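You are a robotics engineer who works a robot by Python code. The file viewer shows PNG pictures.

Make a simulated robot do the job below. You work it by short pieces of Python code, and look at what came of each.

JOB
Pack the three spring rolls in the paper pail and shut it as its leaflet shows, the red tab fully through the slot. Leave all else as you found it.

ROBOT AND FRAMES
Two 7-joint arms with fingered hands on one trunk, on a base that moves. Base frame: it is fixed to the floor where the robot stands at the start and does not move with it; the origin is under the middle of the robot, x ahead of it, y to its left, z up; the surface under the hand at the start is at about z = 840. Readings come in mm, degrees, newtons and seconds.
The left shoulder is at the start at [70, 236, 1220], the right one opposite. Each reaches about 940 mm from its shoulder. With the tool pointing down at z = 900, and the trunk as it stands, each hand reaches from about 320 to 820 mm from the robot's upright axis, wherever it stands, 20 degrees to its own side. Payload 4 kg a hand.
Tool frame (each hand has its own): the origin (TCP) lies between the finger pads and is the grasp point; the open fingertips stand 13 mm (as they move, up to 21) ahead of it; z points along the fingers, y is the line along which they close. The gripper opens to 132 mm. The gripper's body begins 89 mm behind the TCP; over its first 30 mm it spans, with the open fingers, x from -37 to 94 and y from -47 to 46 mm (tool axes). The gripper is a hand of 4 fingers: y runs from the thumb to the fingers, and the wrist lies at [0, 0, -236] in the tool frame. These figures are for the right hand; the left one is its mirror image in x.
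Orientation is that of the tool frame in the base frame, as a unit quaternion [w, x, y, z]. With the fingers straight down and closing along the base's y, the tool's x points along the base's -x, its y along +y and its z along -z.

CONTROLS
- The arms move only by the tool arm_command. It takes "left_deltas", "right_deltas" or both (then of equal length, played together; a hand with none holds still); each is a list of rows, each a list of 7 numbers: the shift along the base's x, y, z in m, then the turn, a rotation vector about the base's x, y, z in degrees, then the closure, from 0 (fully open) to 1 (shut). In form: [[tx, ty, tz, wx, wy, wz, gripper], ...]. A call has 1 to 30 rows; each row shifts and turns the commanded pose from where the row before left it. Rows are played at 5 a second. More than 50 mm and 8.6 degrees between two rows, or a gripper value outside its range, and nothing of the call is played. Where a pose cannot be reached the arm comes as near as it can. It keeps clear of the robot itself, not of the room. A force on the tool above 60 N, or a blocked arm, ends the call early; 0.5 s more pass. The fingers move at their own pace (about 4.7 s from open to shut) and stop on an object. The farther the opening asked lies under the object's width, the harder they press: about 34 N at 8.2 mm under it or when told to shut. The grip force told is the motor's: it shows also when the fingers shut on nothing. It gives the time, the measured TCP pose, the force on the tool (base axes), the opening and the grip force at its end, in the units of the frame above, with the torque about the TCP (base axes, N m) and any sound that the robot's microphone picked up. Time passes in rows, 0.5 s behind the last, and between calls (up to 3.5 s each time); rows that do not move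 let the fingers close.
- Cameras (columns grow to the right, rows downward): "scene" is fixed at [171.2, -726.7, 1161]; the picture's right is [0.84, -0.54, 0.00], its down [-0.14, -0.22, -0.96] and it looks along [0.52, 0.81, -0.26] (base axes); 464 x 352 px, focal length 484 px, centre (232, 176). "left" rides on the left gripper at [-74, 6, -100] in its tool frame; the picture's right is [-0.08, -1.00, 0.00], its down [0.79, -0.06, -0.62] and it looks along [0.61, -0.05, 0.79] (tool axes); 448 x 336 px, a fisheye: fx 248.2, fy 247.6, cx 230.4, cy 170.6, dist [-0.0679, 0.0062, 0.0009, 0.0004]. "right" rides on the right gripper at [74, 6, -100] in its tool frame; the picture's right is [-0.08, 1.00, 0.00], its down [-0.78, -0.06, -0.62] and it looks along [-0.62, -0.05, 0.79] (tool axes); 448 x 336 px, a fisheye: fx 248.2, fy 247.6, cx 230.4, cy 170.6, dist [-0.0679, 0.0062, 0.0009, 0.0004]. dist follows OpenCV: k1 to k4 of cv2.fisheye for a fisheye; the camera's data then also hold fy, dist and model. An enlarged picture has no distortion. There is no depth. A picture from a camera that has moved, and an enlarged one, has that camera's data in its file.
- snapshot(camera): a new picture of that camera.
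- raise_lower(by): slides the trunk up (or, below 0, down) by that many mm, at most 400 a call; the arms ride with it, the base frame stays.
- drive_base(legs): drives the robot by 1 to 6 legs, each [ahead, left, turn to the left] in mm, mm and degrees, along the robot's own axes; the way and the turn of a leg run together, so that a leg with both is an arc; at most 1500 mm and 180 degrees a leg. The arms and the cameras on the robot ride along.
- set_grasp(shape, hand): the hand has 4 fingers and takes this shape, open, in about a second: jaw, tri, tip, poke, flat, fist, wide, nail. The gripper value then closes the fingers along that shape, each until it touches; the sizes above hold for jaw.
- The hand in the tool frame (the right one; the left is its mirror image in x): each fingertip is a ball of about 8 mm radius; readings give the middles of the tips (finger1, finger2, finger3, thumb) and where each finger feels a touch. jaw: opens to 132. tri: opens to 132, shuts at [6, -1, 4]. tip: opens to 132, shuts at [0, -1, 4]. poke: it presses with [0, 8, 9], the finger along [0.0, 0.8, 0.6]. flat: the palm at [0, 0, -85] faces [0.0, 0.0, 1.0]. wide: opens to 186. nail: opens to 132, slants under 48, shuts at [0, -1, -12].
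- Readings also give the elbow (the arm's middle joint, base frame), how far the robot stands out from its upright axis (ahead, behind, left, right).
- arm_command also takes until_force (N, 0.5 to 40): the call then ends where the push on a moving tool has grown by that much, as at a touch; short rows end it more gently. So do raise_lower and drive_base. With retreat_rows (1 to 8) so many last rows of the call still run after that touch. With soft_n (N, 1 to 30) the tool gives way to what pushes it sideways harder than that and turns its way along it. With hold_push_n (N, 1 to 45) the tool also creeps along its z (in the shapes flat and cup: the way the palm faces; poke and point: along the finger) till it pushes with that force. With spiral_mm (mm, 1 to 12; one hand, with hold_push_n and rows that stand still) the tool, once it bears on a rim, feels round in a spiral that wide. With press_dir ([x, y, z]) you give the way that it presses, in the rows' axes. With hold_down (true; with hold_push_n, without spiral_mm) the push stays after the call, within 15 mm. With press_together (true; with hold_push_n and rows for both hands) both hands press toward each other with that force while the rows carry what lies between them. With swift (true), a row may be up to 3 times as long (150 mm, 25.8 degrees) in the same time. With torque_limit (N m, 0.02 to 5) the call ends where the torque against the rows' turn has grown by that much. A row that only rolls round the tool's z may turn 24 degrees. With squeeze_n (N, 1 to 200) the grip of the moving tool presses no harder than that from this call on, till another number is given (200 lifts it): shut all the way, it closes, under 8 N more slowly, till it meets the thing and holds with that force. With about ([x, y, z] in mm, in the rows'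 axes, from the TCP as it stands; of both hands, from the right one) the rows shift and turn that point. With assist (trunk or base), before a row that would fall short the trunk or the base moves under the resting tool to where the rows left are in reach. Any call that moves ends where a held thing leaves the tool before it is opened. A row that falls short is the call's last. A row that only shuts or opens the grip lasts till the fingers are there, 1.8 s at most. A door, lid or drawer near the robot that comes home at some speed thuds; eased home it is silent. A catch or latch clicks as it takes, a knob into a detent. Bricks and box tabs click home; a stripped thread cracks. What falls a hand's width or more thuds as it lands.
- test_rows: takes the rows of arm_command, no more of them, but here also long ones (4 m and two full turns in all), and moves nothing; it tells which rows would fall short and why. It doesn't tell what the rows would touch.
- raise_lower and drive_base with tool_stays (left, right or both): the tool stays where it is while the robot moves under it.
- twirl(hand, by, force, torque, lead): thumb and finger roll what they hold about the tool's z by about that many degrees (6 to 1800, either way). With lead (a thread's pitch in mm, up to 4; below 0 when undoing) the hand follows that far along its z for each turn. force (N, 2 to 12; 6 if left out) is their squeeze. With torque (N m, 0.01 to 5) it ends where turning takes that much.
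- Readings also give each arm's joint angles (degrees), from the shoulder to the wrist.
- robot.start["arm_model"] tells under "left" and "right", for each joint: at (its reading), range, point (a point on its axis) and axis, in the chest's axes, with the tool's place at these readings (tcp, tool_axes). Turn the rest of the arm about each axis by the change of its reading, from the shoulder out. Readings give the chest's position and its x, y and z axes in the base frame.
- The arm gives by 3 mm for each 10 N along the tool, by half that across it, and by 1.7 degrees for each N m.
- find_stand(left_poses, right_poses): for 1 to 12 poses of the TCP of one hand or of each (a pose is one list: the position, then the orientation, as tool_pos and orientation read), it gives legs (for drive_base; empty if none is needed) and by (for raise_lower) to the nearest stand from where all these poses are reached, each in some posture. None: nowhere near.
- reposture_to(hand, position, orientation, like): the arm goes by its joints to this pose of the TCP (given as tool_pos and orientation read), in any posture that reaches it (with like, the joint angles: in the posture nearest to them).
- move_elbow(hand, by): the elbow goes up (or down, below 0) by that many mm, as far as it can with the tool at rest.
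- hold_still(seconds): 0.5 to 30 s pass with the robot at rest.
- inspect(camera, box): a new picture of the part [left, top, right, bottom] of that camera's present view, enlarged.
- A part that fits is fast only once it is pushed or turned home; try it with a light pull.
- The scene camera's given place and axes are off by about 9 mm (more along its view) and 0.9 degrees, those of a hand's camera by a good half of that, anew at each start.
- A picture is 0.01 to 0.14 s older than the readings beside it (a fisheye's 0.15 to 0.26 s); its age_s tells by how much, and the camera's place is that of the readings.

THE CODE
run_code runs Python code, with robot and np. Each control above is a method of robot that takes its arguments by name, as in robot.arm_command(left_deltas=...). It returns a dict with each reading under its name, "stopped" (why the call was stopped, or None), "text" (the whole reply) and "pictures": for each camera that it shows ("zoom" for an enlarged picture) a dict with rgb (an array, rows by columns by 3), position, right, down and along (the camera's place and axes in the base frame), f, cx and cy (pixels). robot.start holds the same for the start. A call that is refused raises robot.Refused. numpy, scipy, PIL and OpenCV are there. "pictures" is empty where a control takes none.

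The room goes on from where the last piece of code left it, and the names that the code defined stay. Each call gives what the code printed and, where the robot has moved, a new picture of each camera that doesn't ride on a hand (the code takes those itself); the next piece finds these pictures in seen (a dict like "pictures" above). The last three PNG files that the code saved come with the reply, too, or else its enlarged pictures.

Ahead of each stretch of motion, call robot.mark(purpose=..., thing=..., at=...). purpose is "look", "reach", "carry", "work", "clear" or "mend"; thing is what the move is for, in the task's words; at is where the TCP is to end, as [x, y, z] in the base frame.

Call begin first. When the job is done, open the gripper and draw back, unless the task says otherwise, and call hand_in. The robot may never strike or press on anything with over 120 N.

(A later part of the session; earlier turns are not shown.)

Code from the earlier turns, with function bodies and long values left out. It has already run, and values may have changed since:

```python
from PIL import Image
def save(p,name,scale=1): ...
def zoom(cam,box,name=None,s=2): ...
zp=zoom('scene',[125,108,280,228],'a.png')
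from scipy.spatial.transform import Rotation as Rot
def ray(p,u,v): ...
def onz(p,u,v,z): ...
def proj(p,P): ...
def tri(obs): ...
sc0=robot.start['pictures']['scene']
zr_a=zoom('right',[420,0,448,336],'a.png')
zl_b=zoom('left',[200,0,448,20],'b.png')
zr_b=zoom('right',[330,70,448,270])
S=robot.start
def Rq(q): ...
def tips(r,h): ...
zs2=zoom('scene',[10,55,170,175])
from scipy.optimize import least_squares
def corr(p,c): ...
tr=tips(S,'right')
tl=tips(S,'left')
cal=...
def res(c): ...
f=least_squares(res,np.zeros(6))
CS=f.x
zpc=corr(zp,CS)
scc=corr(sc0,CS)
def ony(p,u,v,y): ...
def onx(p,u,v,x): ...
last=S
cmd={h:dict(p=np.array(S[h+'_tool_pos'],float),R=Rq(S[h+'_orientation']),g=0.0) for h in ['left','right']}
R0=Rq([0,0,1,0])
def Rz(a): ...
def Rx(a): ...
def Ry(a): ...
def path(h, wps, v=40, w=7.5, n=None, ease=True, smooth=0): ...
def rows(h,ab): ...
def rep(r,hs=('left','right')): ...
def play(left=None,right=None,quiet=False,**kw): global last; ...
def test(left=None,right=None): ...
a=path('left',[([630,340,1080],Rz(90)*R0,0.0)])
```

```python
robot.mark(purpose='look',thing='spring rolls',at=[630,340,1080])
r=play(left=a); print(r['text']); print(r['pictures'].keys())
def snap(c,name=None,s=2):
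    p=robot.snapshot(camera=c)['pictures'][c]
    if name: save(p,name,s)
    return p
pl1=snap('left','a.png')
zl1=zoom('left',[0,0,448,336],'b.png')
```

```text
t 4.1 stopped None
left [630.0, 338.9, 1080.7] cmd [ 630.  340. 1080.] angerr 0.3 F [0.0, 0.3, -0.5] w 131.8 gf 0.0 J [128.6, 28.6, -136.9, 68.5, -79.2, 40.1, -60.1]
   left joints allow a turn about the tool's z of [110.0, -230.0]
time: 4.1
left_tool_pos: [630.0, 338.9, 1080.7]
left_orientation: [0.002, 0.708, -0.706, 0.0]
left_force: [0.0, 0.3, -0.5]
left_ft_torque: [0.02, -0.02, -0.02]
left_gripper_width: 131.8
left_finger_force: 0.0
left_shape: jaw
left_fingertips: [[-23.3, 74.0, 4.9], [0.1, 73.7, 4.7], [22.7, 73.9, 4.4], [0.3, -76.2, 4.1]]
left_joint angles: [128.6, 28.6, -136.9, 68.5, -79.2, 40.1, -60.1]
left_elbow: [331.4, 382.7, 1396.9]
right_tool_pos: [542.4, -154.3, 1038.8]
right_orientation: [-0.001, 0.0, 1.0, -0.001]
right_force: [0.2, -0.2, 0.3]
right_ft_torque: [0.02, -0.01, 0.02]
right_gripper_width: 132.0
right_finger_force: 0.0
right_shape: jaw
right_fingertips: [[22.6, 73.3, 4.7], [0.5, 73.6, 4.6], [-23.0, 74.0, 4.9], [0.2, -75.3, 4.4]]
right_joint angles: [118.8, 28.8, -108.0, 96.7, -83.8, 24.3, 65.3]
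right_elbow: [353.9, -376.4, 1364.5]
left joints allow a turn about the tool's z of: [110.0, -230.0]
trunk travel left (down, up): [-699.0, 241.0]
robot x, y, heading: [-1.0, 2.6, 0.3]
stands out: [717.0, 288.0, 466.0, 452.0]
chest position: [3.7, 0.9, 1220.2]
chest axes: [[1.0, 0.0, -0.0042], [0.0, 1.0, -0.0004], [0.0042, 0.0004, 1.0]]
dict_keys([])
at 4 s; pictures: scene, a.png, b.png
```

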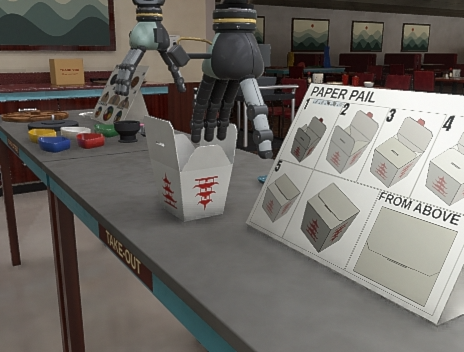

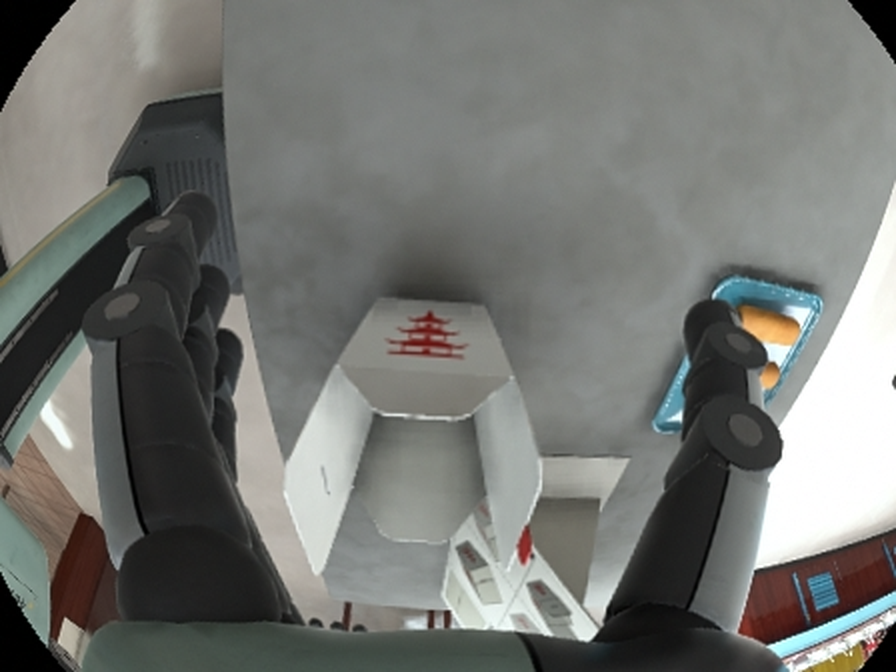

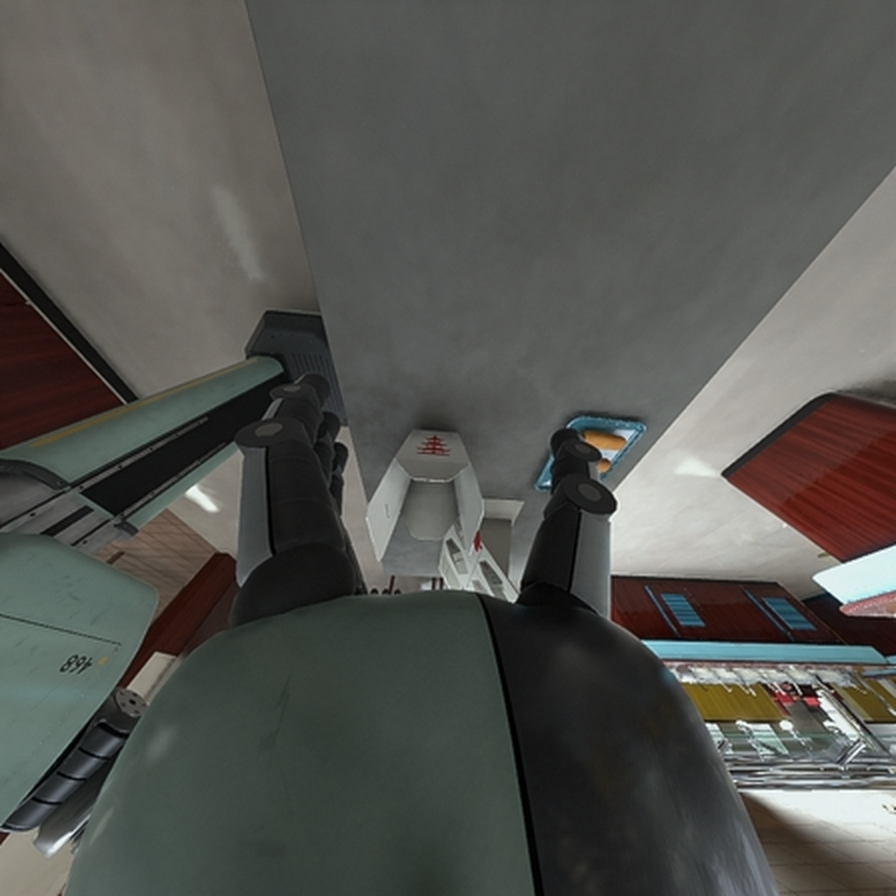

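```python
zl_tray=zoom('left',[320,130,420,225],'a.png')
zl_pail=zoom('left',[138,140,278,295],'b.png')
zl_leaf=zoom('left',[215,240,305,325],'c.png')
for uv in [(720,277),(824,297),(654,430)]: print(onz(pl1,uv[0]/2,uv[1]/2,858))
print(onz(pl1,770/2,326/2,862))
print('base front',onz(zr_a,490/2,205/2,200),onz(zr_a,490/2,205/2,100), tri([(zr_a,490/2,203/2),(zl_b,187/2,660/2)]))
```

```text
[855.7 246.8 858. ]
[996.3 245.1 858. ]
[856.8  57.9 858. ]
[934.2 205.8 862. ]
base front [293.3  -6.7 200. ] [274.6   8.2 100. ] (array([269.6,   0.8, 155.4]), [np.float64(11.021411081856735), np.float64(11.021411081856568)])
at 4 s; pictures: a.png, b.png, c.png
```

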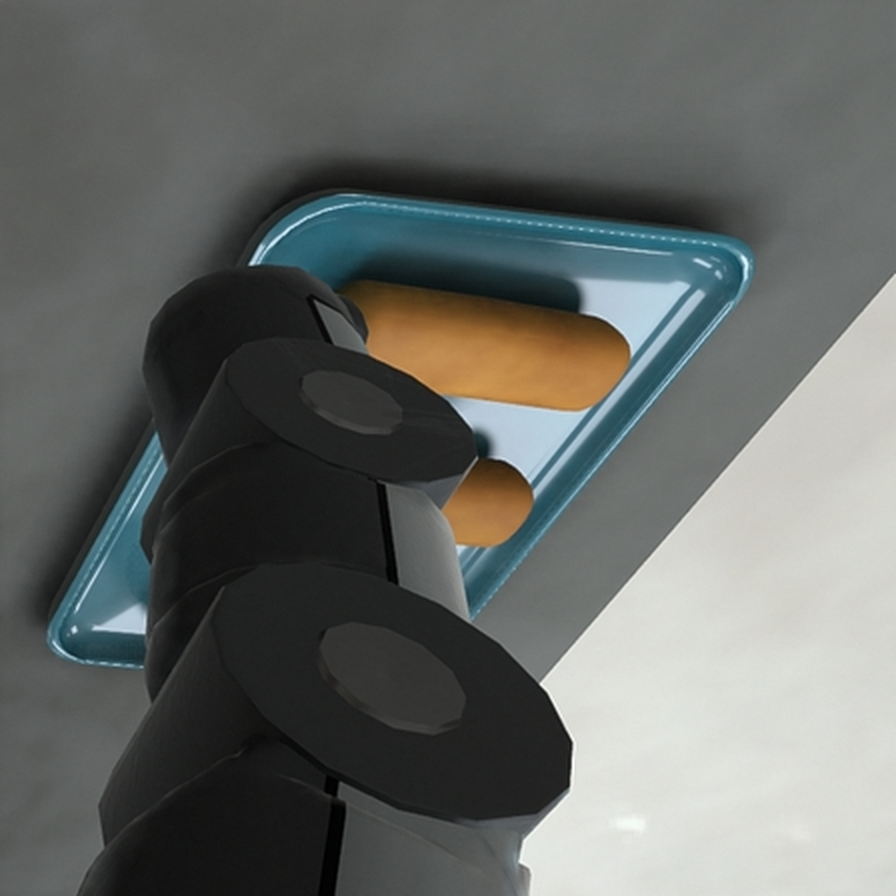

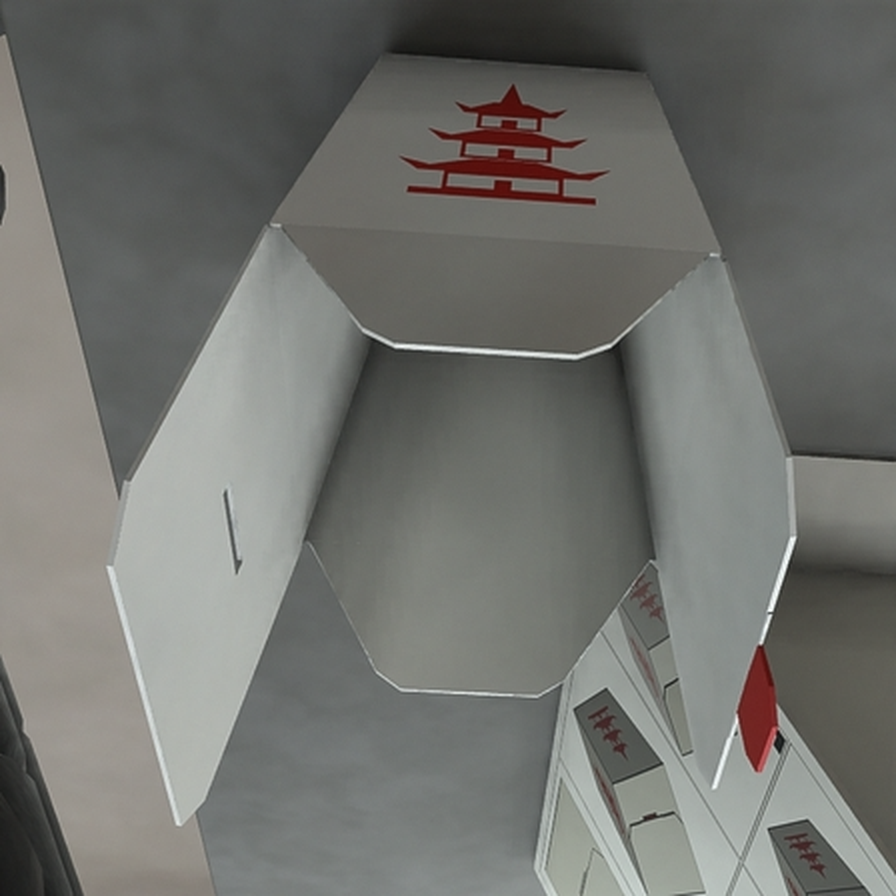

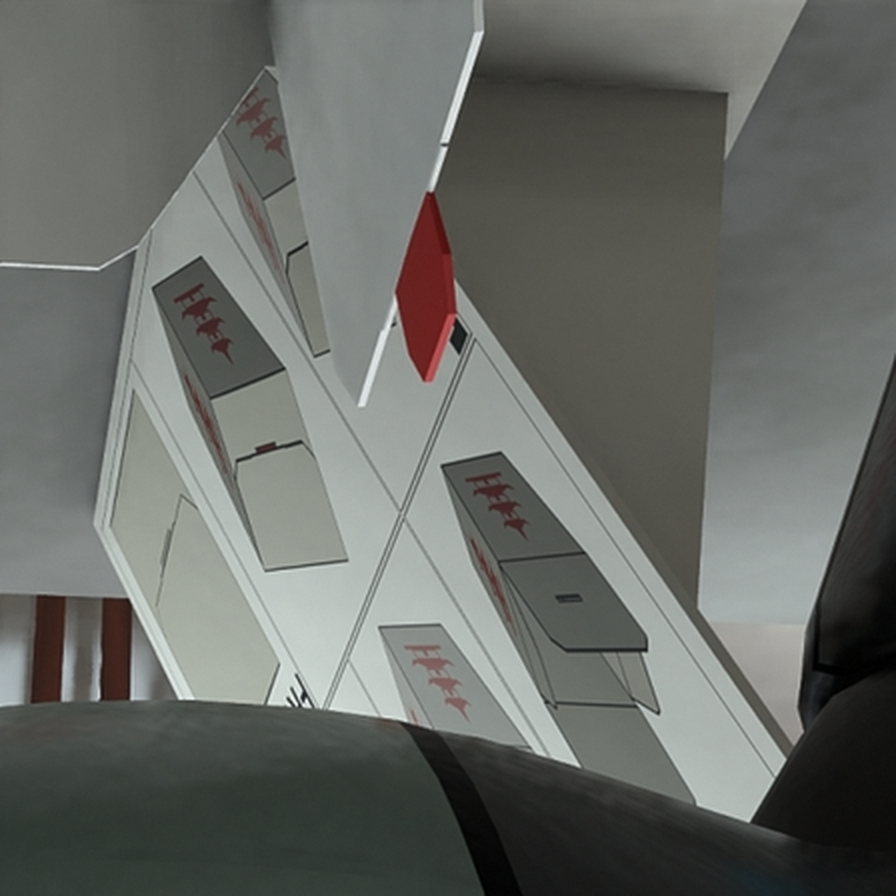

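```python
zh=zoom('scene',[75,0,215,120],'a.png')
zh2=zoom('scene',[140,0,300,165],'b.png')
# parametric pail model
def pail_pts(q):
    cx,cy,yaw,a0,b0,a1,b1,H,Ls,ws,Lf,Lb,ch,tR,tL,tF,tB,ds,sw,tw,tl_,tT=q
    P={}
    for n,sx,sy in [('FL',-1,1),('FR',-1,-1),('BL',1,1),('BR',1,-1)]:
        P['foot'+n]=[sx*a0,sy*b0,0];P['rim'+n]=[sx*a1,sy*b1,H]
        t=np.radians(tL if sy>0 else tR);P['side'+n]=[sx*ws,sy*(b1-1+Ls*np.sin(t)),H+Ls*np.cos(t)]
        t=np.radians(tB if sx>0 else tF);L=Lb if sx>0 else Lf
        P['big'+n]=[sx*(a1-1+L*np.sin(t)),sy*(b1-ch),H+L*np.cos(t)]
        P['big2'+n]=[sx*(a1-1+(L-ch)*np.sin(t)),sy*(b1),H+(L-ch)*np.cos(t)]
    for n,sy in [('L',1),('R',-1)]:
        t=np.radians(tF);P['slot'+n]=[-(a1-1+ds*np.sin(t)),sy*sw,H+ds*np.cos(t)]
        t=np.radians(tB);b=np.array([(a1-1+Lb*np.sin(t)),sy*tw,H+Lb*np.cos(t)]);P['tab'+n]=b
    t=np.radians(tT);P['tabtip']=np.array([b[0]+tl_*np.sin(t),0,b[2]+tl_*np.cos(t)])
    return {k:Rz(yaw).apply(v)+[cx,cy,840] for k,v in P.items()}
zs3=zoom('scene',[130,110,260,170])
OB=[('L1',zl_pail,dict(footFL=(385,53),footBL=(647,72),rimFL=(270,224),rimBL=(722,256),sideFL=(394,346),sideBL=(577,357),rimFR=(304,543),rimBR=(656,561),sideFR=(401,690),sideBR=(539,696),bigFL=(111,567),bigFR=(179,825),big2FL=(127,483),bigBL=(793,538),bigBR=(715,788),big2BL=(789,457),slotL=(227,489),slotR=(239,569),tabL=(762,645),tabR=(738,715),tabtip=(766,750))),
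('S',zp,dict(footFL=(224,580),footFR=(357,667),footBR=(585,621),rimFR=(331,376),rimBR=(642,333),sideFR=(441,228),sideBR=(552,215),bigBR=(653,96),big2BR=(667,136),bigFL=(125,42),bigFR=(272,82),big2FR=(292,123),slotL=(196,202),slotR=(240,219),sideBL=(350,153))),
('R0',zr_b,dict(footFR=(333,205),footFL=(585,187),rimFR=(511,268),sideFR=(546,455),sideBR=(470,549),bigBR=(521,720),tabR=(657,717),tabL=(762,715),tabtip=(762,773),rimBL=(703,514))),
('L0',zl_b,dict(footFR=(758,167),footFL=(451,116)))]
def corrh(p,c):
    # correction in the camera's own axes
    M=np.array([p['right'],p['down'],p['along']]).T
    return corr(p,np.r_[M@c[:3],M@c[3:]])
q0=np.array([621,133,0,45,55,57,69,105,50,22,83,83,10,10,10,8,8,40,15,14,20,8.])
def res(x):
    q=x[:22];cs=x[22:28];cl=x[28:34];cr=x[34:40];P=pail_pts(q);o=[]
    for n,p,d in OB:
        pc=corr(p,cs) if n=='S' else corrh(p,cl if n[0]=='L' else cr)
        for k,uv in d.items(): o.append((proj(pc,P[k])*2-uv)/2)
    o+=[(proj(corr(p,cs),X)*2-np.array(uv))/3 for p,X,uv in cal[:7]]
    o+=[cs[:3]/7,cs[3:]/0.7,cl[:3]/3,cl[3:]/0.4,cr[:3]/3,cr[3:]/0.4]
    return np.concatenate(o)
f=least_squares(res,np.r_[q0,CS,np.zeros(12)],loss='soft_l1');X=f.x
names='cx,cy,yaw,a0,b0,a1,b1,H,Ls,ws,Lf,Lb,ch,tR,tL,tF,tB,ds,sw,tw,tl,tT'.split(',')
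sd=np.sqrt(np.diag(np.linalg.inv(f.jac.T@f.jac)))
print({n:(round(v,1),round(s,1)) for n,v,s in zip(names,X.tolist(),sd.tolist())});print(X[22:].reshape(3,6));print(f.fun)
```

```text
{'cx': (618.4, 0.6), 'cy': (130.7, 1.3), 'yaw': (-0.1, 0.2), 'a0': (44.2, 0.4), 'b0': (53.7, 0.4), 'a1': (58.5, 0.3), 'b1': (69.9, 0.5), 'H': (106.0, 0.5), 'Ls': (45.5, 0.5), 'ws': (20.8, 0.2), 'Lf': (95.0, 0.5), 'Lb': (79.4, 0.5), 'ch': (11.7, 0.3), 'tR': (7.8, 0.7), 'tL': (8.0, 0.8), 'tF': (8.8, 0.3), 'tB': (8.8, 0.3), 'ds': (44.3, 0.5), 'sw': (17.6, 0.7), 'tw': (16.4, 0.6), 'tl': (17.7, 0.4), 'tT': (7.5, 1.6)}
[[ 0.7 -6.3  7.1  0.5 -0.4  0.2]
 [ 0.8  2.  -2.   0.1 -0.1 -0.1]
 [ 1.  -3.7 -2.5  0.2 -0.3 -0.1]]
[-0.9  0.  -0.3  0.1  0.  -0.8 -0.2 -1.9  0.5  0.1  0.2  0.2 -0.9  0.4
  0.8  0.9  0.1 -0.4 -0.4 -0.1 -0.5 -0.   0.3  0.3  0.4  0.5  0.4  0.6
 -0.3  0.5 -0.   2.2 -0.1 -0.4  0.2 -0.5 -0.6 -1.   0.3 -1.2  0.3  0.
  0.4  1.   0.2  0.2 -1.1  0.3  0.7  0.5  0.1 -0.3  0.6  0.4  0.8  0.4
 -0.6  0.2 -0.5 -0.2  0.  -0.2 -1.6  0.5 -0.3  0.8  1.5 -0.7  1.2 -0.8
 -1.2 -1.2  0.4 -0.1 -0.4 -0.5 -0.2 -0.2  0.4 -1.2  0.1  0.9  1.   1.
 -1.   0.2 -0.7 -0.5  0.2 -0.4  0.2  1.2  0.7  0.  -0.9  0.2  0.9 -0.5
  0.  -1.2 -0.1 -0.8 -0.5  0.3  0.1 -0.3 -0.2 -0.3 -0.7  0.4  0.1 -0.9
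  1.   0.6 -0.6  0.3  0.3  0.7 -0.7  0.4 -0.2 -0.4  0.3 -1.2 -0.8  0.5
 -0.6 -0.3]
at 4 s; pictures: a.png, b.png
```

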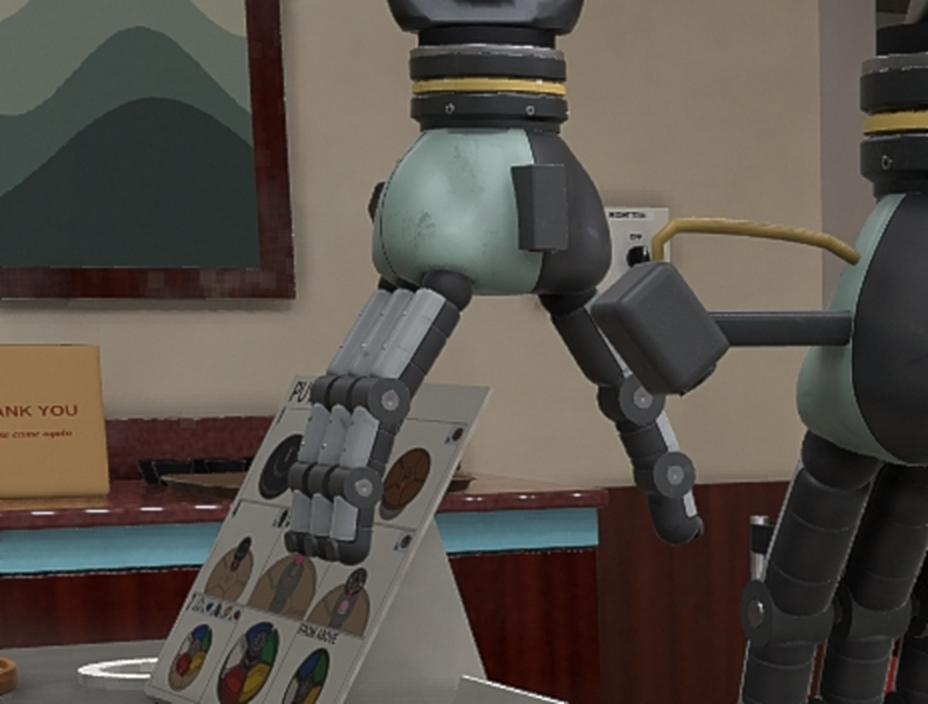

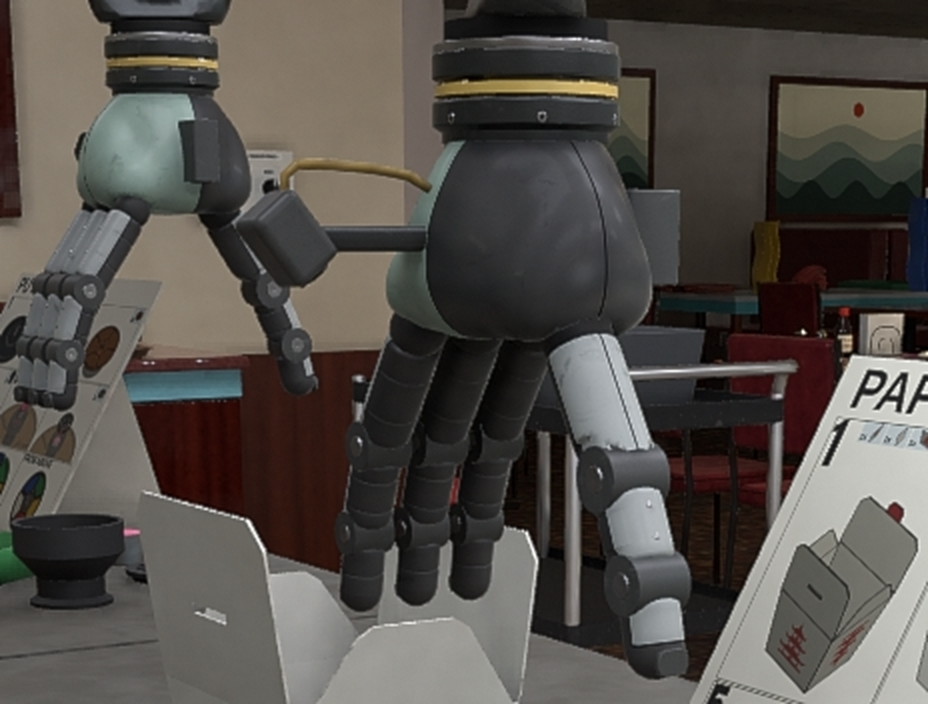

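```python
CSx=X[22:28];CL=X[28:34];CR=X[34:40];Q=X[:22].copy()
def qq(R):
    x,y,z,w=R.as_quat();return [float(w),float(x),float(y),float(z)]
RP=Rz(180)*R0; RD=Rx(8)*Rz(90)*R0
print(RD.apply([-94,0,-108]),RD.apply([0,0,-100]))
poses=[[930,206,862]+qq(RP),[930,92,862]+qq(RP),[920,92,1000]+qq(RP),[618,130,1075]+qq(RD),[618,130,878]+qq(RD)]
print(robot.find_stand(left_poses=poses)['text'])
```

```text
[  0.   78.1 120. ] [ -0.  -13.9  99. ]
legs: [[375.0, 75.0, 0.0]]
by: 0.0
at 4 s; pictures: scene
```

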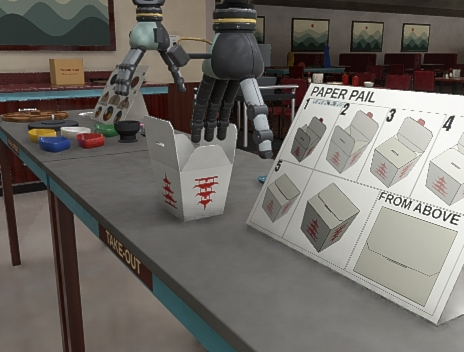

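```python
for p in poses: print(p[:3],robot.find_stand(left_poses=[p])['text'].replace('\n',' '))
AM=S['arm_model']
def fk(h,J,pts=False):
    m=AM[h];R=Rot.identity();t=np.zeros(3);PP=[]
    for a,p,ax,j in zip(m['at'],m['point'],m['axis'],J):
        p=np.array(p);PP.append(R.apply(p)+t)
        Ri=Rot.from_rotvec(np.array(ax)/np.linalg.norm(ax)*np.radians(j-a))
        t=t+R.apply(p-Ri.apply(p));R=R*Ri
    T=R*Rot.from_matrix(np.array(m['tool_axes']).T)
    return (R.apply(m['tcp'])+t,T,PP) if pts else (R.apply(m['tcp'])+t,T)
def ik(h,p,R,chest,J0):
    rg=np.array(AM[h]['range']);J0=np.clip(J0,rg[:,0]+.01,rg[:,1]-.01)
    def rs(J):
        q,T=fk(h,J);return np.r_[q+chest-p,np.degrees((T*R.inv()).as_rotvec())*4,(J-J0)*0.01]
    f=least_squares(rs,J0,bounds=(rg[:,0],rg[:,1]));return f.x,np.linalg.norm(f.fun[:3]),np.linalg.norm(f.fun[3:6])/4
print(fk('left',last['left_joint angles'])[0]+last['chest position'])
for dx,dy,dz in [(150,0,0),(200,0,0),(200,0,80),(200,60,80),(230,100,120)]:
    print(dx,dy,dz)
    for p in poses:
        print('  ',p[:3],*ik('left',np.array(p[:3]),Rq(p[3:]),np.array([4+dx,dy,1220+dz]),np.array(last['left_joint angles'])))
```

```text
[930, 206, 862] legs: [[300.0, 0.0, 0.0]] by: -100.0
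[930, 92, 862] legs: [[300.0, -75.0, 0.0]] by: -100.0
[920, 92, 1000] legs: [[300.0, -75.0, 0.0]] by: 0.0
[618, 130, 1075] legs: [] by: 0.0
[618, 130, 878] legs: [] by: -100.0
[ 624.3  340.1 1086. ]
150 0 0
   [930, 206, 862] [  90.7   -1.  -147.    20.6  -53.6   49.6   41.8] 18.84749206643072 6.334737214904468
   [930, 92, 862] [  90.8   -9.7 -147.    20.8  -51.2   48.9   52.4] 24.02907166064441 7.880927406038802
   [920, 92, 1000] [ 105.2   -9.3 -147.    27.2  -60.5   56.7   48.5] 19.889344274131695 7.19363529556186
   [618, 130, 1075] [ 132.7   21.5 -115.2  109.8  -78.6   33.5   -9.6] 0.002065515484450075 0.000662007703776252
   [618, 130, 878] [ 110.8   19.1 -123.3  110.2  -67.1    9.6   -3.4] 0.0019893262072776833 0.0007832160592315023
200 0 0
   [930, 206, 862] [  91.9   -1.3 -147.    23.4  -60.4   51.4   38.4] 1.3471640353935392 0.4744406004986976
   [930, 92, 862] [  92.   -10.7 -147.    23.6  -57.5   51.    50.1] 6.208301908509266 2.1436847971843
   [920, 92, 1000] [ 107.2  -10.1 -147.    30.9  -67.    59.    45.6] 4.241078495213695 1.5857776676934079
   [618, 130, 1075] [ 135.3   24.5 -112.3  120.6  -76.6   34.5   -0.5] 0.002476000691279621 0.0007495195646095948
   [618, 130, 878] [ 111.9   20.2 -122.8  120.4  -66.6    6.8    5. ] 0.0023384707732935777 0.0008921551170478408
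200 0 80
   [930, 206, 862] [  83.4   -1.5 -147.    19.7  -52.4   47.4   42.6] 5.2811744252341 1.738266067513962
   [930, 92, 862] [  83.5  -10.7 -147.    19.9  -51.    45.8   52.8] 11.072749052807469 3.558792019537645
   [920, 92, 1000] [  98.6  -10.7 -147.    27.1  -62.7   54.8   47.8] 2.1233275054111305 0.7661213312030781
   [618, 130, 1075] [ 126.5   23.4 -116.2  123.3  -71.6   23.1    4.1] 0.0024630082721579416 0.0008172832118276217
   [618, 130, 878] [ 101.4   17.9 -126.7  114.3  -63.4   -2.4    2.3] 0.002186341615743444 0.0009088514917314155
200 60 80
   [930, 206, 862] [  83.5   -6.4 -147.    19.9  -52.    46.7   47.9] 7.424594843139811 2.4200559340754255
   [930, 92, 862] [  83.4  -15.2 -147.    19.7  -49.4   44.6   58.3] 17.09581040184419 5.375680618100579
   [920, 92, 1000] [  98.6  -15.5 -147.    26.7  -59.5   54.7   55.1] 6.917570854353101 2.4564314732048382
   [618, 130, 1075] [ 123.4   14.7 -111.6  117.5  -72.5   24.6    8.5] 0.0024583330375958982 0.000822649124634139
   [618, 130, 878] [  99.5    9.1 -123.1  108.8  -65.1    0.4    6.7] 0.002152570010200235 0.0008971091503273575
230 100 120
   [930, 206, 862] [  79.6  -10.1 -147.    19.4  -51.1   44.3   51.8] 3.0778311141632106 0.9810206614005037
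   [930, 92, 862] [  79.2  -18.8 -147.    19.   -48.3   41.5   62. ] 15.915871472654024 4.857690721608918
   [920, 92, 1000] [  94.9  -19.7 -147.    26.2  -58.6   52.9   59.6] 2.2409219540066707 0.7825189724176481
   [618, 130, 1075] [ 117.9    7.8 -110.   118.1  -71.    19.8   17. ] 0.0026056394350974215 0.0009016256244564364
   [618, 130, 878] [  93.1    1.9 -123.1  105.1  -65.1   -3.4   11.3] 0.0021884276987858726 0.0009413792992781511
at 4 s; pictures: scene
```

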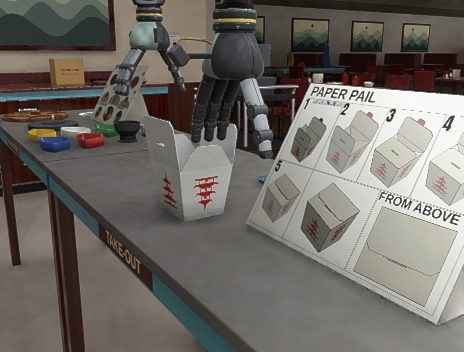

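```python
RP=Ry(-8)*R0
JL=np.array(last['left_joint angles']);JR=np.array(last['right_joint angles'])
PL=[([930,206,862],RP),([930,92,862],RP),([920,92,1000],RP),([618,130,1075],RD),([618,130,878],RD),([530,130,1000],Rz(90)*R0),([618,30,980],Rz(90)*R0)]
PR=[([618,30,980],Rz(90)*R0),([530,110,1000],Rz(90)*R0),([690,130,1040],Rz(90)*R0),([690,100,1010],Rx(45)*Rz(90)*R0),([690,100,1010],Rx(80)*Rz(90)*R0)]
for dx,dy,dz in [(210,0,0),(210,0,80),(230,0,80)]:
    print(dx,dy,dz)
    for p,R in PL: print('  L',p,*[np.round(v,1) for v in ik('left',np.array(p),R,np.array([4+dx,dy,1220+dz]),JL)])
    for p,R in PR: print('  R',p,*[np.round(v,1) for v in ik('right',np.array(p),R,np.array([4+dx,dy,1220+dz]),JR)])
z=zoom('left',[0,30,125,250],'a.png')
```

```text
210 0 0
  L [930, 206, 862] [ 105.3    9.8 -147.    59.2  -41.2   32.1 -119.8] 0.0 0.0
  L [930, 92, 862] [ 103.2   -3.3 -147.    52.5  -41.5   35.8 -110.6] 0.0 0.0
  L [920, 92, 1000] [ 118.9   -1.6 -145.2   60.1  -46.9   44.2 -111.2] 0.0 0.0
  L [618, 130, 1075] [ 135.8   25.  -111.7  122.6  -76.1   34.8    1.4] 0.0 0.0
  L [618, 130, 878] [ 112.1   20.2 -122.7  122.4  -66.5    6.3    6.7] 0.0 0.0
  L [530, 130, 1000] [110.4  36.2 -88.9 144.  -84.   20.7  19. ] 1.0 0.3
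  L [618, 30, 980] [ 119.8   16.  -109.1  119.2  -66.9   20.1   12.5] 0.0 0.0
  R [618, 30, 980] [ 116.4    6.8 -104.7  110.9  -69.9   20.6   14.4] 0.0 0.0
  R [530, 110, 1000] [118.6  -6.4 -95.8 111.5 -70.5  23.2  30.5] 0.0 0.0
  R [690, 130, 1040] [ 125.9  -12.5 -113.1   79.6  -65.1   40.1    3.7] 0.0 0.0
  R [690, 100, 1010] [ 101.6   30.4 -103.1  111.   -34.4   11.9   -2.1] 0.0 0.0
  R [690, 100, 1010] [  77.8   42.3 -102.2  110.2   -0.5   19.3  -20.1] 0.0 0.0
210 0 80
  L [930, 206, 862] [  95.     7.9 -147.    51.1  -38.1   29.4 -120.8] 0.0 0.0
  L [930, 92, 862] [  91.8   -5.4 -147.    42.1  -40.9   33.  -113.9] 0.0 0.0
  L [920, 92, 1000] [ 111.1   -1.3 -145.1   59.6  -43.9   37.1 -109.8] 0.0 0.0
  L [618, 130, 1075] [ 126.9   23.7 -115.9  125.3  -71.2   23.1    6. ] 0.0 0.0
  L [618, 130, 878] [ 101.4   17.9 -126.7  116.1  -63.4   -3.2    3.9] 0.0 0.0
  L [530, 130, 1000] [ 120.6   28.5 -120.3  143.4  -60.2    5.2   19.1] 0.0 0.0
  L [618, 30, 980] [ 110.5   13.8 -114.3  117.5  -64.     9.3   11.6] 0.0 0.0
  R [618, 30, 980] [ 108.4    4.4 -111.   109.6  -65.6   11.1   14.1] 0.0 0.0
  R [530, 110, 1000] [ 110.    -9.4 -103.2  110.8  -67.6   12.9   30.5] 0.0 0.0
  R [690, 130, 1040] [ 116.9  -13.1 -115.4   81.   -62.3   30.8    5.7] 0.0 0.0
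  R [690, 100, 1010] [  94.8   28.7 -109.4  108.3  -28.2    7.2   -8.8] 0.0 0.0
  R [690, 100, 1010] [  70.8   38.8 -106.   102.5    3.9   22.5  -27. ] 0.0 0.0
230 0 80
  L [930, 206, 862] [  97.9   10.4 -147.    59.6  -37.    25.2 -118.1] 0.0 0.0
  L [930, 92, 862] [  95.7   -2.9 -147.    52.7  -38.4   28.6 -109.2] 0.0 0.0
  L [920, 92, 1000] [ 112.9    1.7 -141.8   66.5  -45.7   32.6 -108.9] 0.0 0.0
  L [618, 130, 1075] [ 127.8   24.1 -115.1  129.3  -70.3   23.1    9.7] 0.0 0.0
  L [618, 130, 878] [ 101.4   17.8 -126.8  119.7  -63.6   -4.8    7.2] 0.0 0.0
  L [530, 130, 1000] [ 97.9  33.1 -95.4 144.  -84.    4.7  20.7] 6.4 1.6
  L [618, 30, 980] [ 110.8   13.6 -113.9  121.2  -63.7    8.2   15.2] 0.0 0.0
  R [618, 30, 980] [ 108.     4.4 -109.7  113.   -66.4    9.8   17.4] 0.0 0.0
  R [530, 110, 1000] [ 109.8  -10.3 -101.9  113.4  -68.1   12.    34. ] 0.0 0.0
  R [690, 130, 1040] [ 116.6  -11.9 -112.7   85.   -63.7   28.4    8.3] 0.0 0.0
  R [690, 100, 1010] [  94.4   29.7 -108.8  112.1  -28.7    4.4   -7.9] 0.0 0.0
  R [690, 100, 1010] [  70.3   40.1 -106.7  106.1    4.2   20.1  -28.2] 0.0 0.0
at 4 s; pictures: a.png
```

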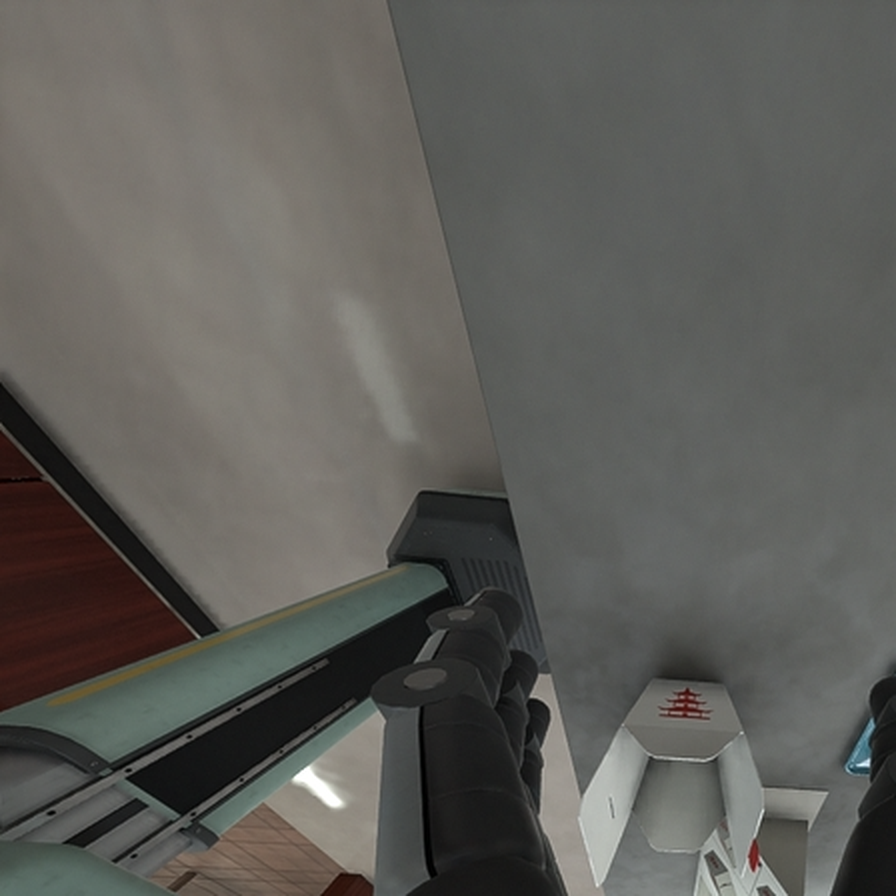

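```python
robot.mark(purpose='reach',thing='spring rolls',at=[835,340,1150])
r=robot.raise_lower(by=70); print(r['stopped'],r['right_tool_pos'])
r=robot.drive_base(legs=[[205,0,0]]); last=r; print(r['text'])
def sync(h=None):
    for k in ([h] if h else ['left','right']):
        cmd[k].update(p=np.array(last[k+'_tool_pos'],float),R=Rq(last[k+'_orientation']))
sync()
pl2=snap('left','a.png'); pr2=snap('right','b.png')
```

```text
None [542.0, -153.4, 1109.1]
time: 7.9
left_tool_pos: [833.4, 337.6, 1149.6]
left_orientation: [-0.002, -0.707, 0.707, 0.0]
left_force: [-0.1, -0.5, -0.2]
left_ft_torque: [0.02, 0.03, -0.03]
left_gripper_width: 131.8
left_finger_force: 0.1
left_shape: jaw
left_fingertips: [[-23.3, 74.0, 4.9], [0.1, 73.7, 4.7], [22.7, 73.9, 4.4], [0.3, -76.2, 4.1]]
left_joint angles: [128.6, 28.3, -137.2, 68.3, -79.1, 40.4, -60.1]
left_elbow: [531.8, 378.8, 1469.0]
right_tool_pos: [744.3, -156.3, 1109.4]
right_orientation: [-0.003, 0.002, 1.0, -0.001]
right_force: [-0.3, 0.1, -0.1]
right_ft_torque: [0.01, -0.02, -0.05]
right_gripper_width: 132.0
right_finger_force: 0.1
right_shape: jaw
right_fingertips: [[22.6, 73.3, 4.7], [0.5, 73.6, 4.6], [-23.0, 74.0, 4.9], [0.2, -75.3, 4.4]]
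right_joint angles: [118.9, 28.7, -108.0, 96.7, -83.8, 24.4, 65.4]
right_elbow: [553.5, -375.7, 1434.9]
trunk travel left (down, up): [-769.0, 171.0]
robot x, y, heading: [198.5, -3.0, -0.2]
stands out: [718.0, 288.0, 465.0, 452.0]
chest position: [208.5, 0.6, 1289.4]
chest axes: [[1.0, -0.0031, -0.0054], [0.0031, 1.0, -0.0004], [0.0054, 0.0004, 1.0]]
at 8 s; pictures: scene, a.png, b.png
```

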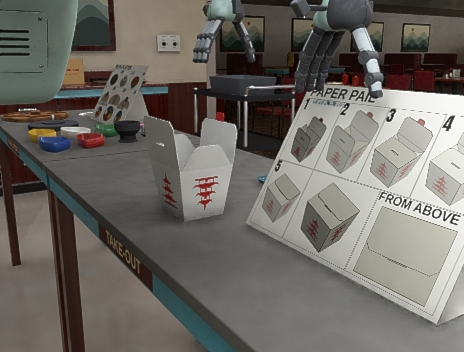

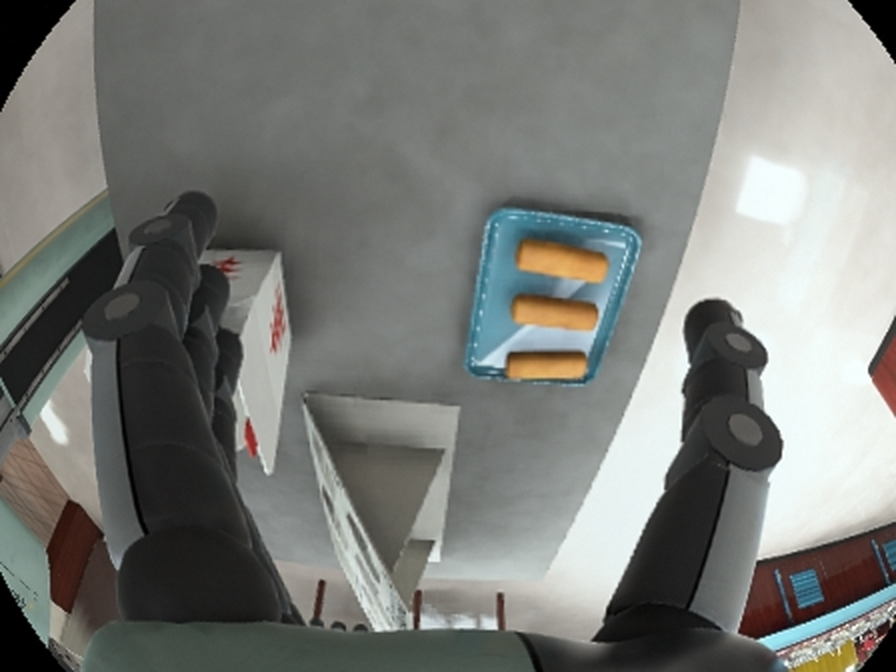

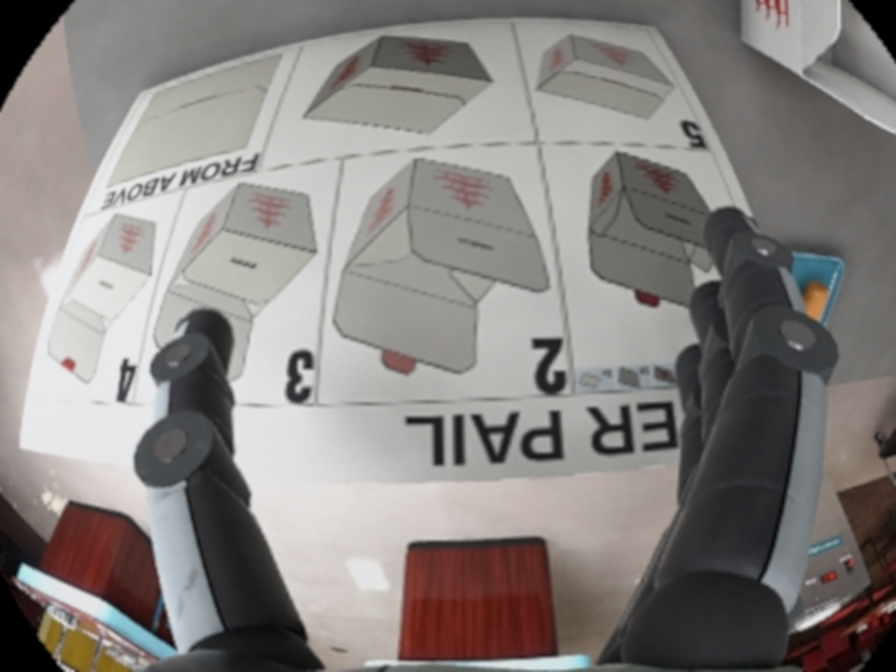

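```python
z4=zoom('right',[15,100,90,205]); Image.fromarray(z4['rgb'][::-1,::-1]).resize((896,896),Image.LANCZOS).save('a.png')
zt=zoom('left',[228,98,326,198],'b.png')
zp2=zoom('scene',[125,105,285,228],'c.png')
P=pail_pts(Q)
print('left pred footBL',proj(corrh(pl2,CL),P['footBL'])*2,'bigBR',proj(corrh(pl2,CL),P['bigBR'])*2)
print('right pred footBR',proj(corrh(pr2,CR),P['footBR'])*2,'rimBR',proj(corrh(pr2,CR),P['rimBR'])*2)
```

```text
left pred footBL [279.6 253.5] bigBR [267.6 477.7]
right pred footBR [744.3  40. ] rimBR [803.7  74.3]
at 8 s; pictures: a.png, b.png, c.png
```

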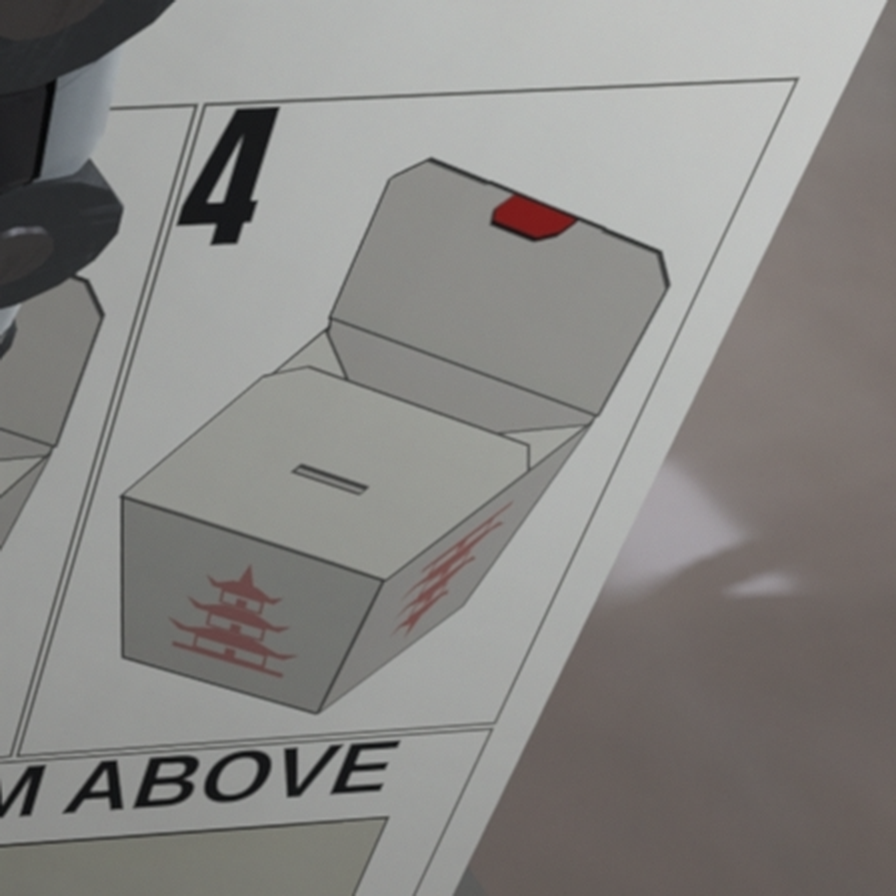

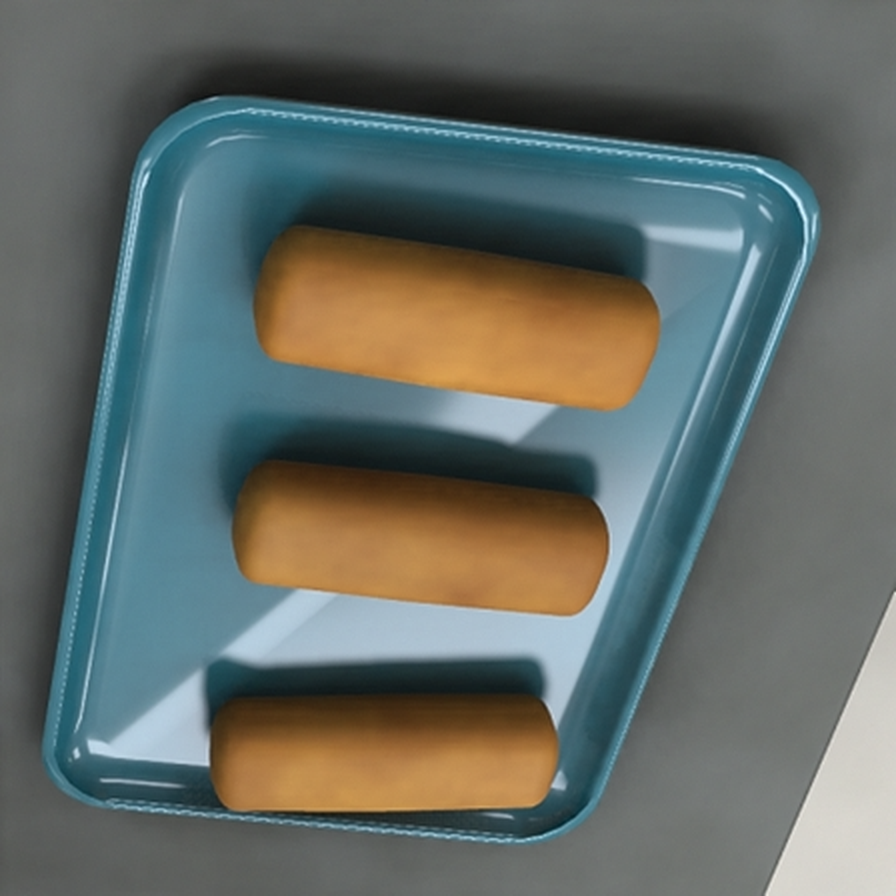

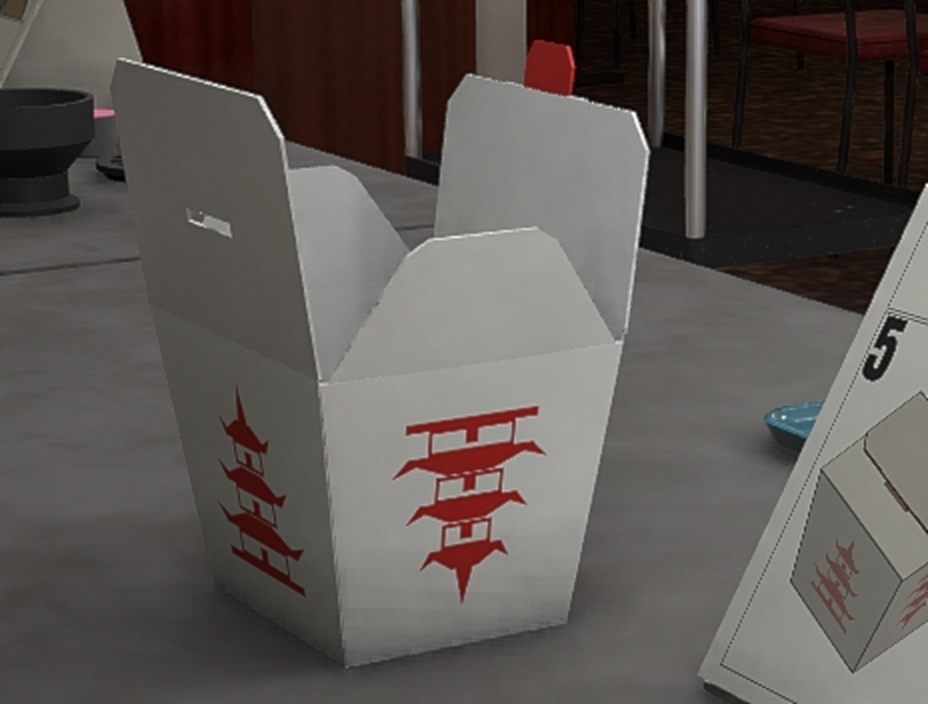

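```python
ztc=corrh(zt,CL)
ends=[((256,290),(659,344)),((233,520),(608,557)),((210,754),(558,750))]
rolls=[]
for a_,b_ in ends:
    A=onz(ztc,a_[0]/2,a_[1]/2,858);B=onz(ztc,b_[0]/2,b_[1]/2,858)
    ang=np.degrees(np.arctan2(*(B-A)[[1,0]]));rolls.append(((A+B)/2,ang));print((A+B)/2,np.linalg.norm(B-A),ang)
c=rolls[0][0];dep=(c-ztc['position'])@ztc['along'];print('diam',142/2/zt['f']*dep)
print('end tri',tri([(ztc,650/2,343/2),(corrh(zl_tray,CL),615/2,364/2)]),'tray corner',tri([(ztc,805/2,180/2),(corrh(zl_tray,CL),750/2,248/2)]))
for uv in [(500,120),(330,825)]: print(onz(ztc,uv[0]/2,uv[1]/2,856))
RP1=Rz(rolls[0][1])*RP
a=path('left',[(rolls[0][0]+[-12,0,95],RP1,0.6)]);t=test(left=a);print(len(a))
```

```text
[935.9 205.2 858. ] 90.55938299615809 -3.69734259439932
[939.3 146.5 858. ] 90.34583883223834 -1.969667613115219
[942.8  80.  858. ] 89.05395004275593 5.736632068087056
diam 31.032731770594378
end tri (array([977.1, 204. , 862.9]), [np.float64(0.9230831694376963), np.float64(0.9230831694376782)]) tray corner (array([1003.9,  239.2,  851.1]), [np.float64(0.6504554988900147), np.float64(0.6504554988900509)])
[935.2 249.8 856. ]
[933.9  51.8 856. ]
every row is in reach
left fingertips at the last pose, as now bent (base frame): [[950.0, 278.0, 952.0], [927.0, 279.0, 949.0], [904.0, 281.0, 945.0], [917.0, 130.0, 950.0]]
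15
at 8 s; pictures: scene
```

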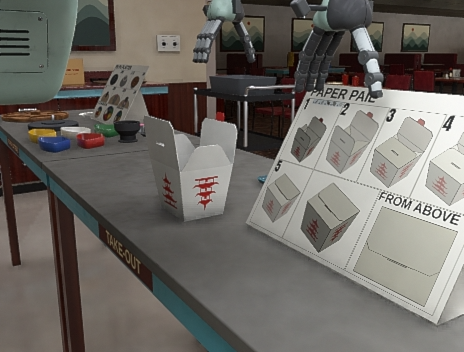

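```python
robot.mark(purpose='reach',thing='first spring roll',at=[935,205,863])
a=path('left',[(rolls[0][0]+[-11,0,75],RP1,0.665)])
r=play(left=a); print(r['left_fingertips'])
pl3=snap('left','a.png')
zt3=zoom('left',[150,20,400,200],'b.png')
```

```text
t 11.4 stopped None
left [923.0, 205.8, 934.2] cmd [924.9 205.2 933. ] angerr 0.2 F [-0.4, 0.3, -0.4] w 43.8 gf 0.0 J [99.9, 15.5, -127.5, 55.3, -58.5, 22.1, -138.1]
   left joints allow a turn about the tool's z of [40.0, -330.0]
[[-22.9, 31.2, 4.6], [0.5, 30.7, 5.0], [23.1, 31.0, 5.4], [0.8, -30.2, 2.1]]
at 11 s; pictures: scene, a.png, b.png
```

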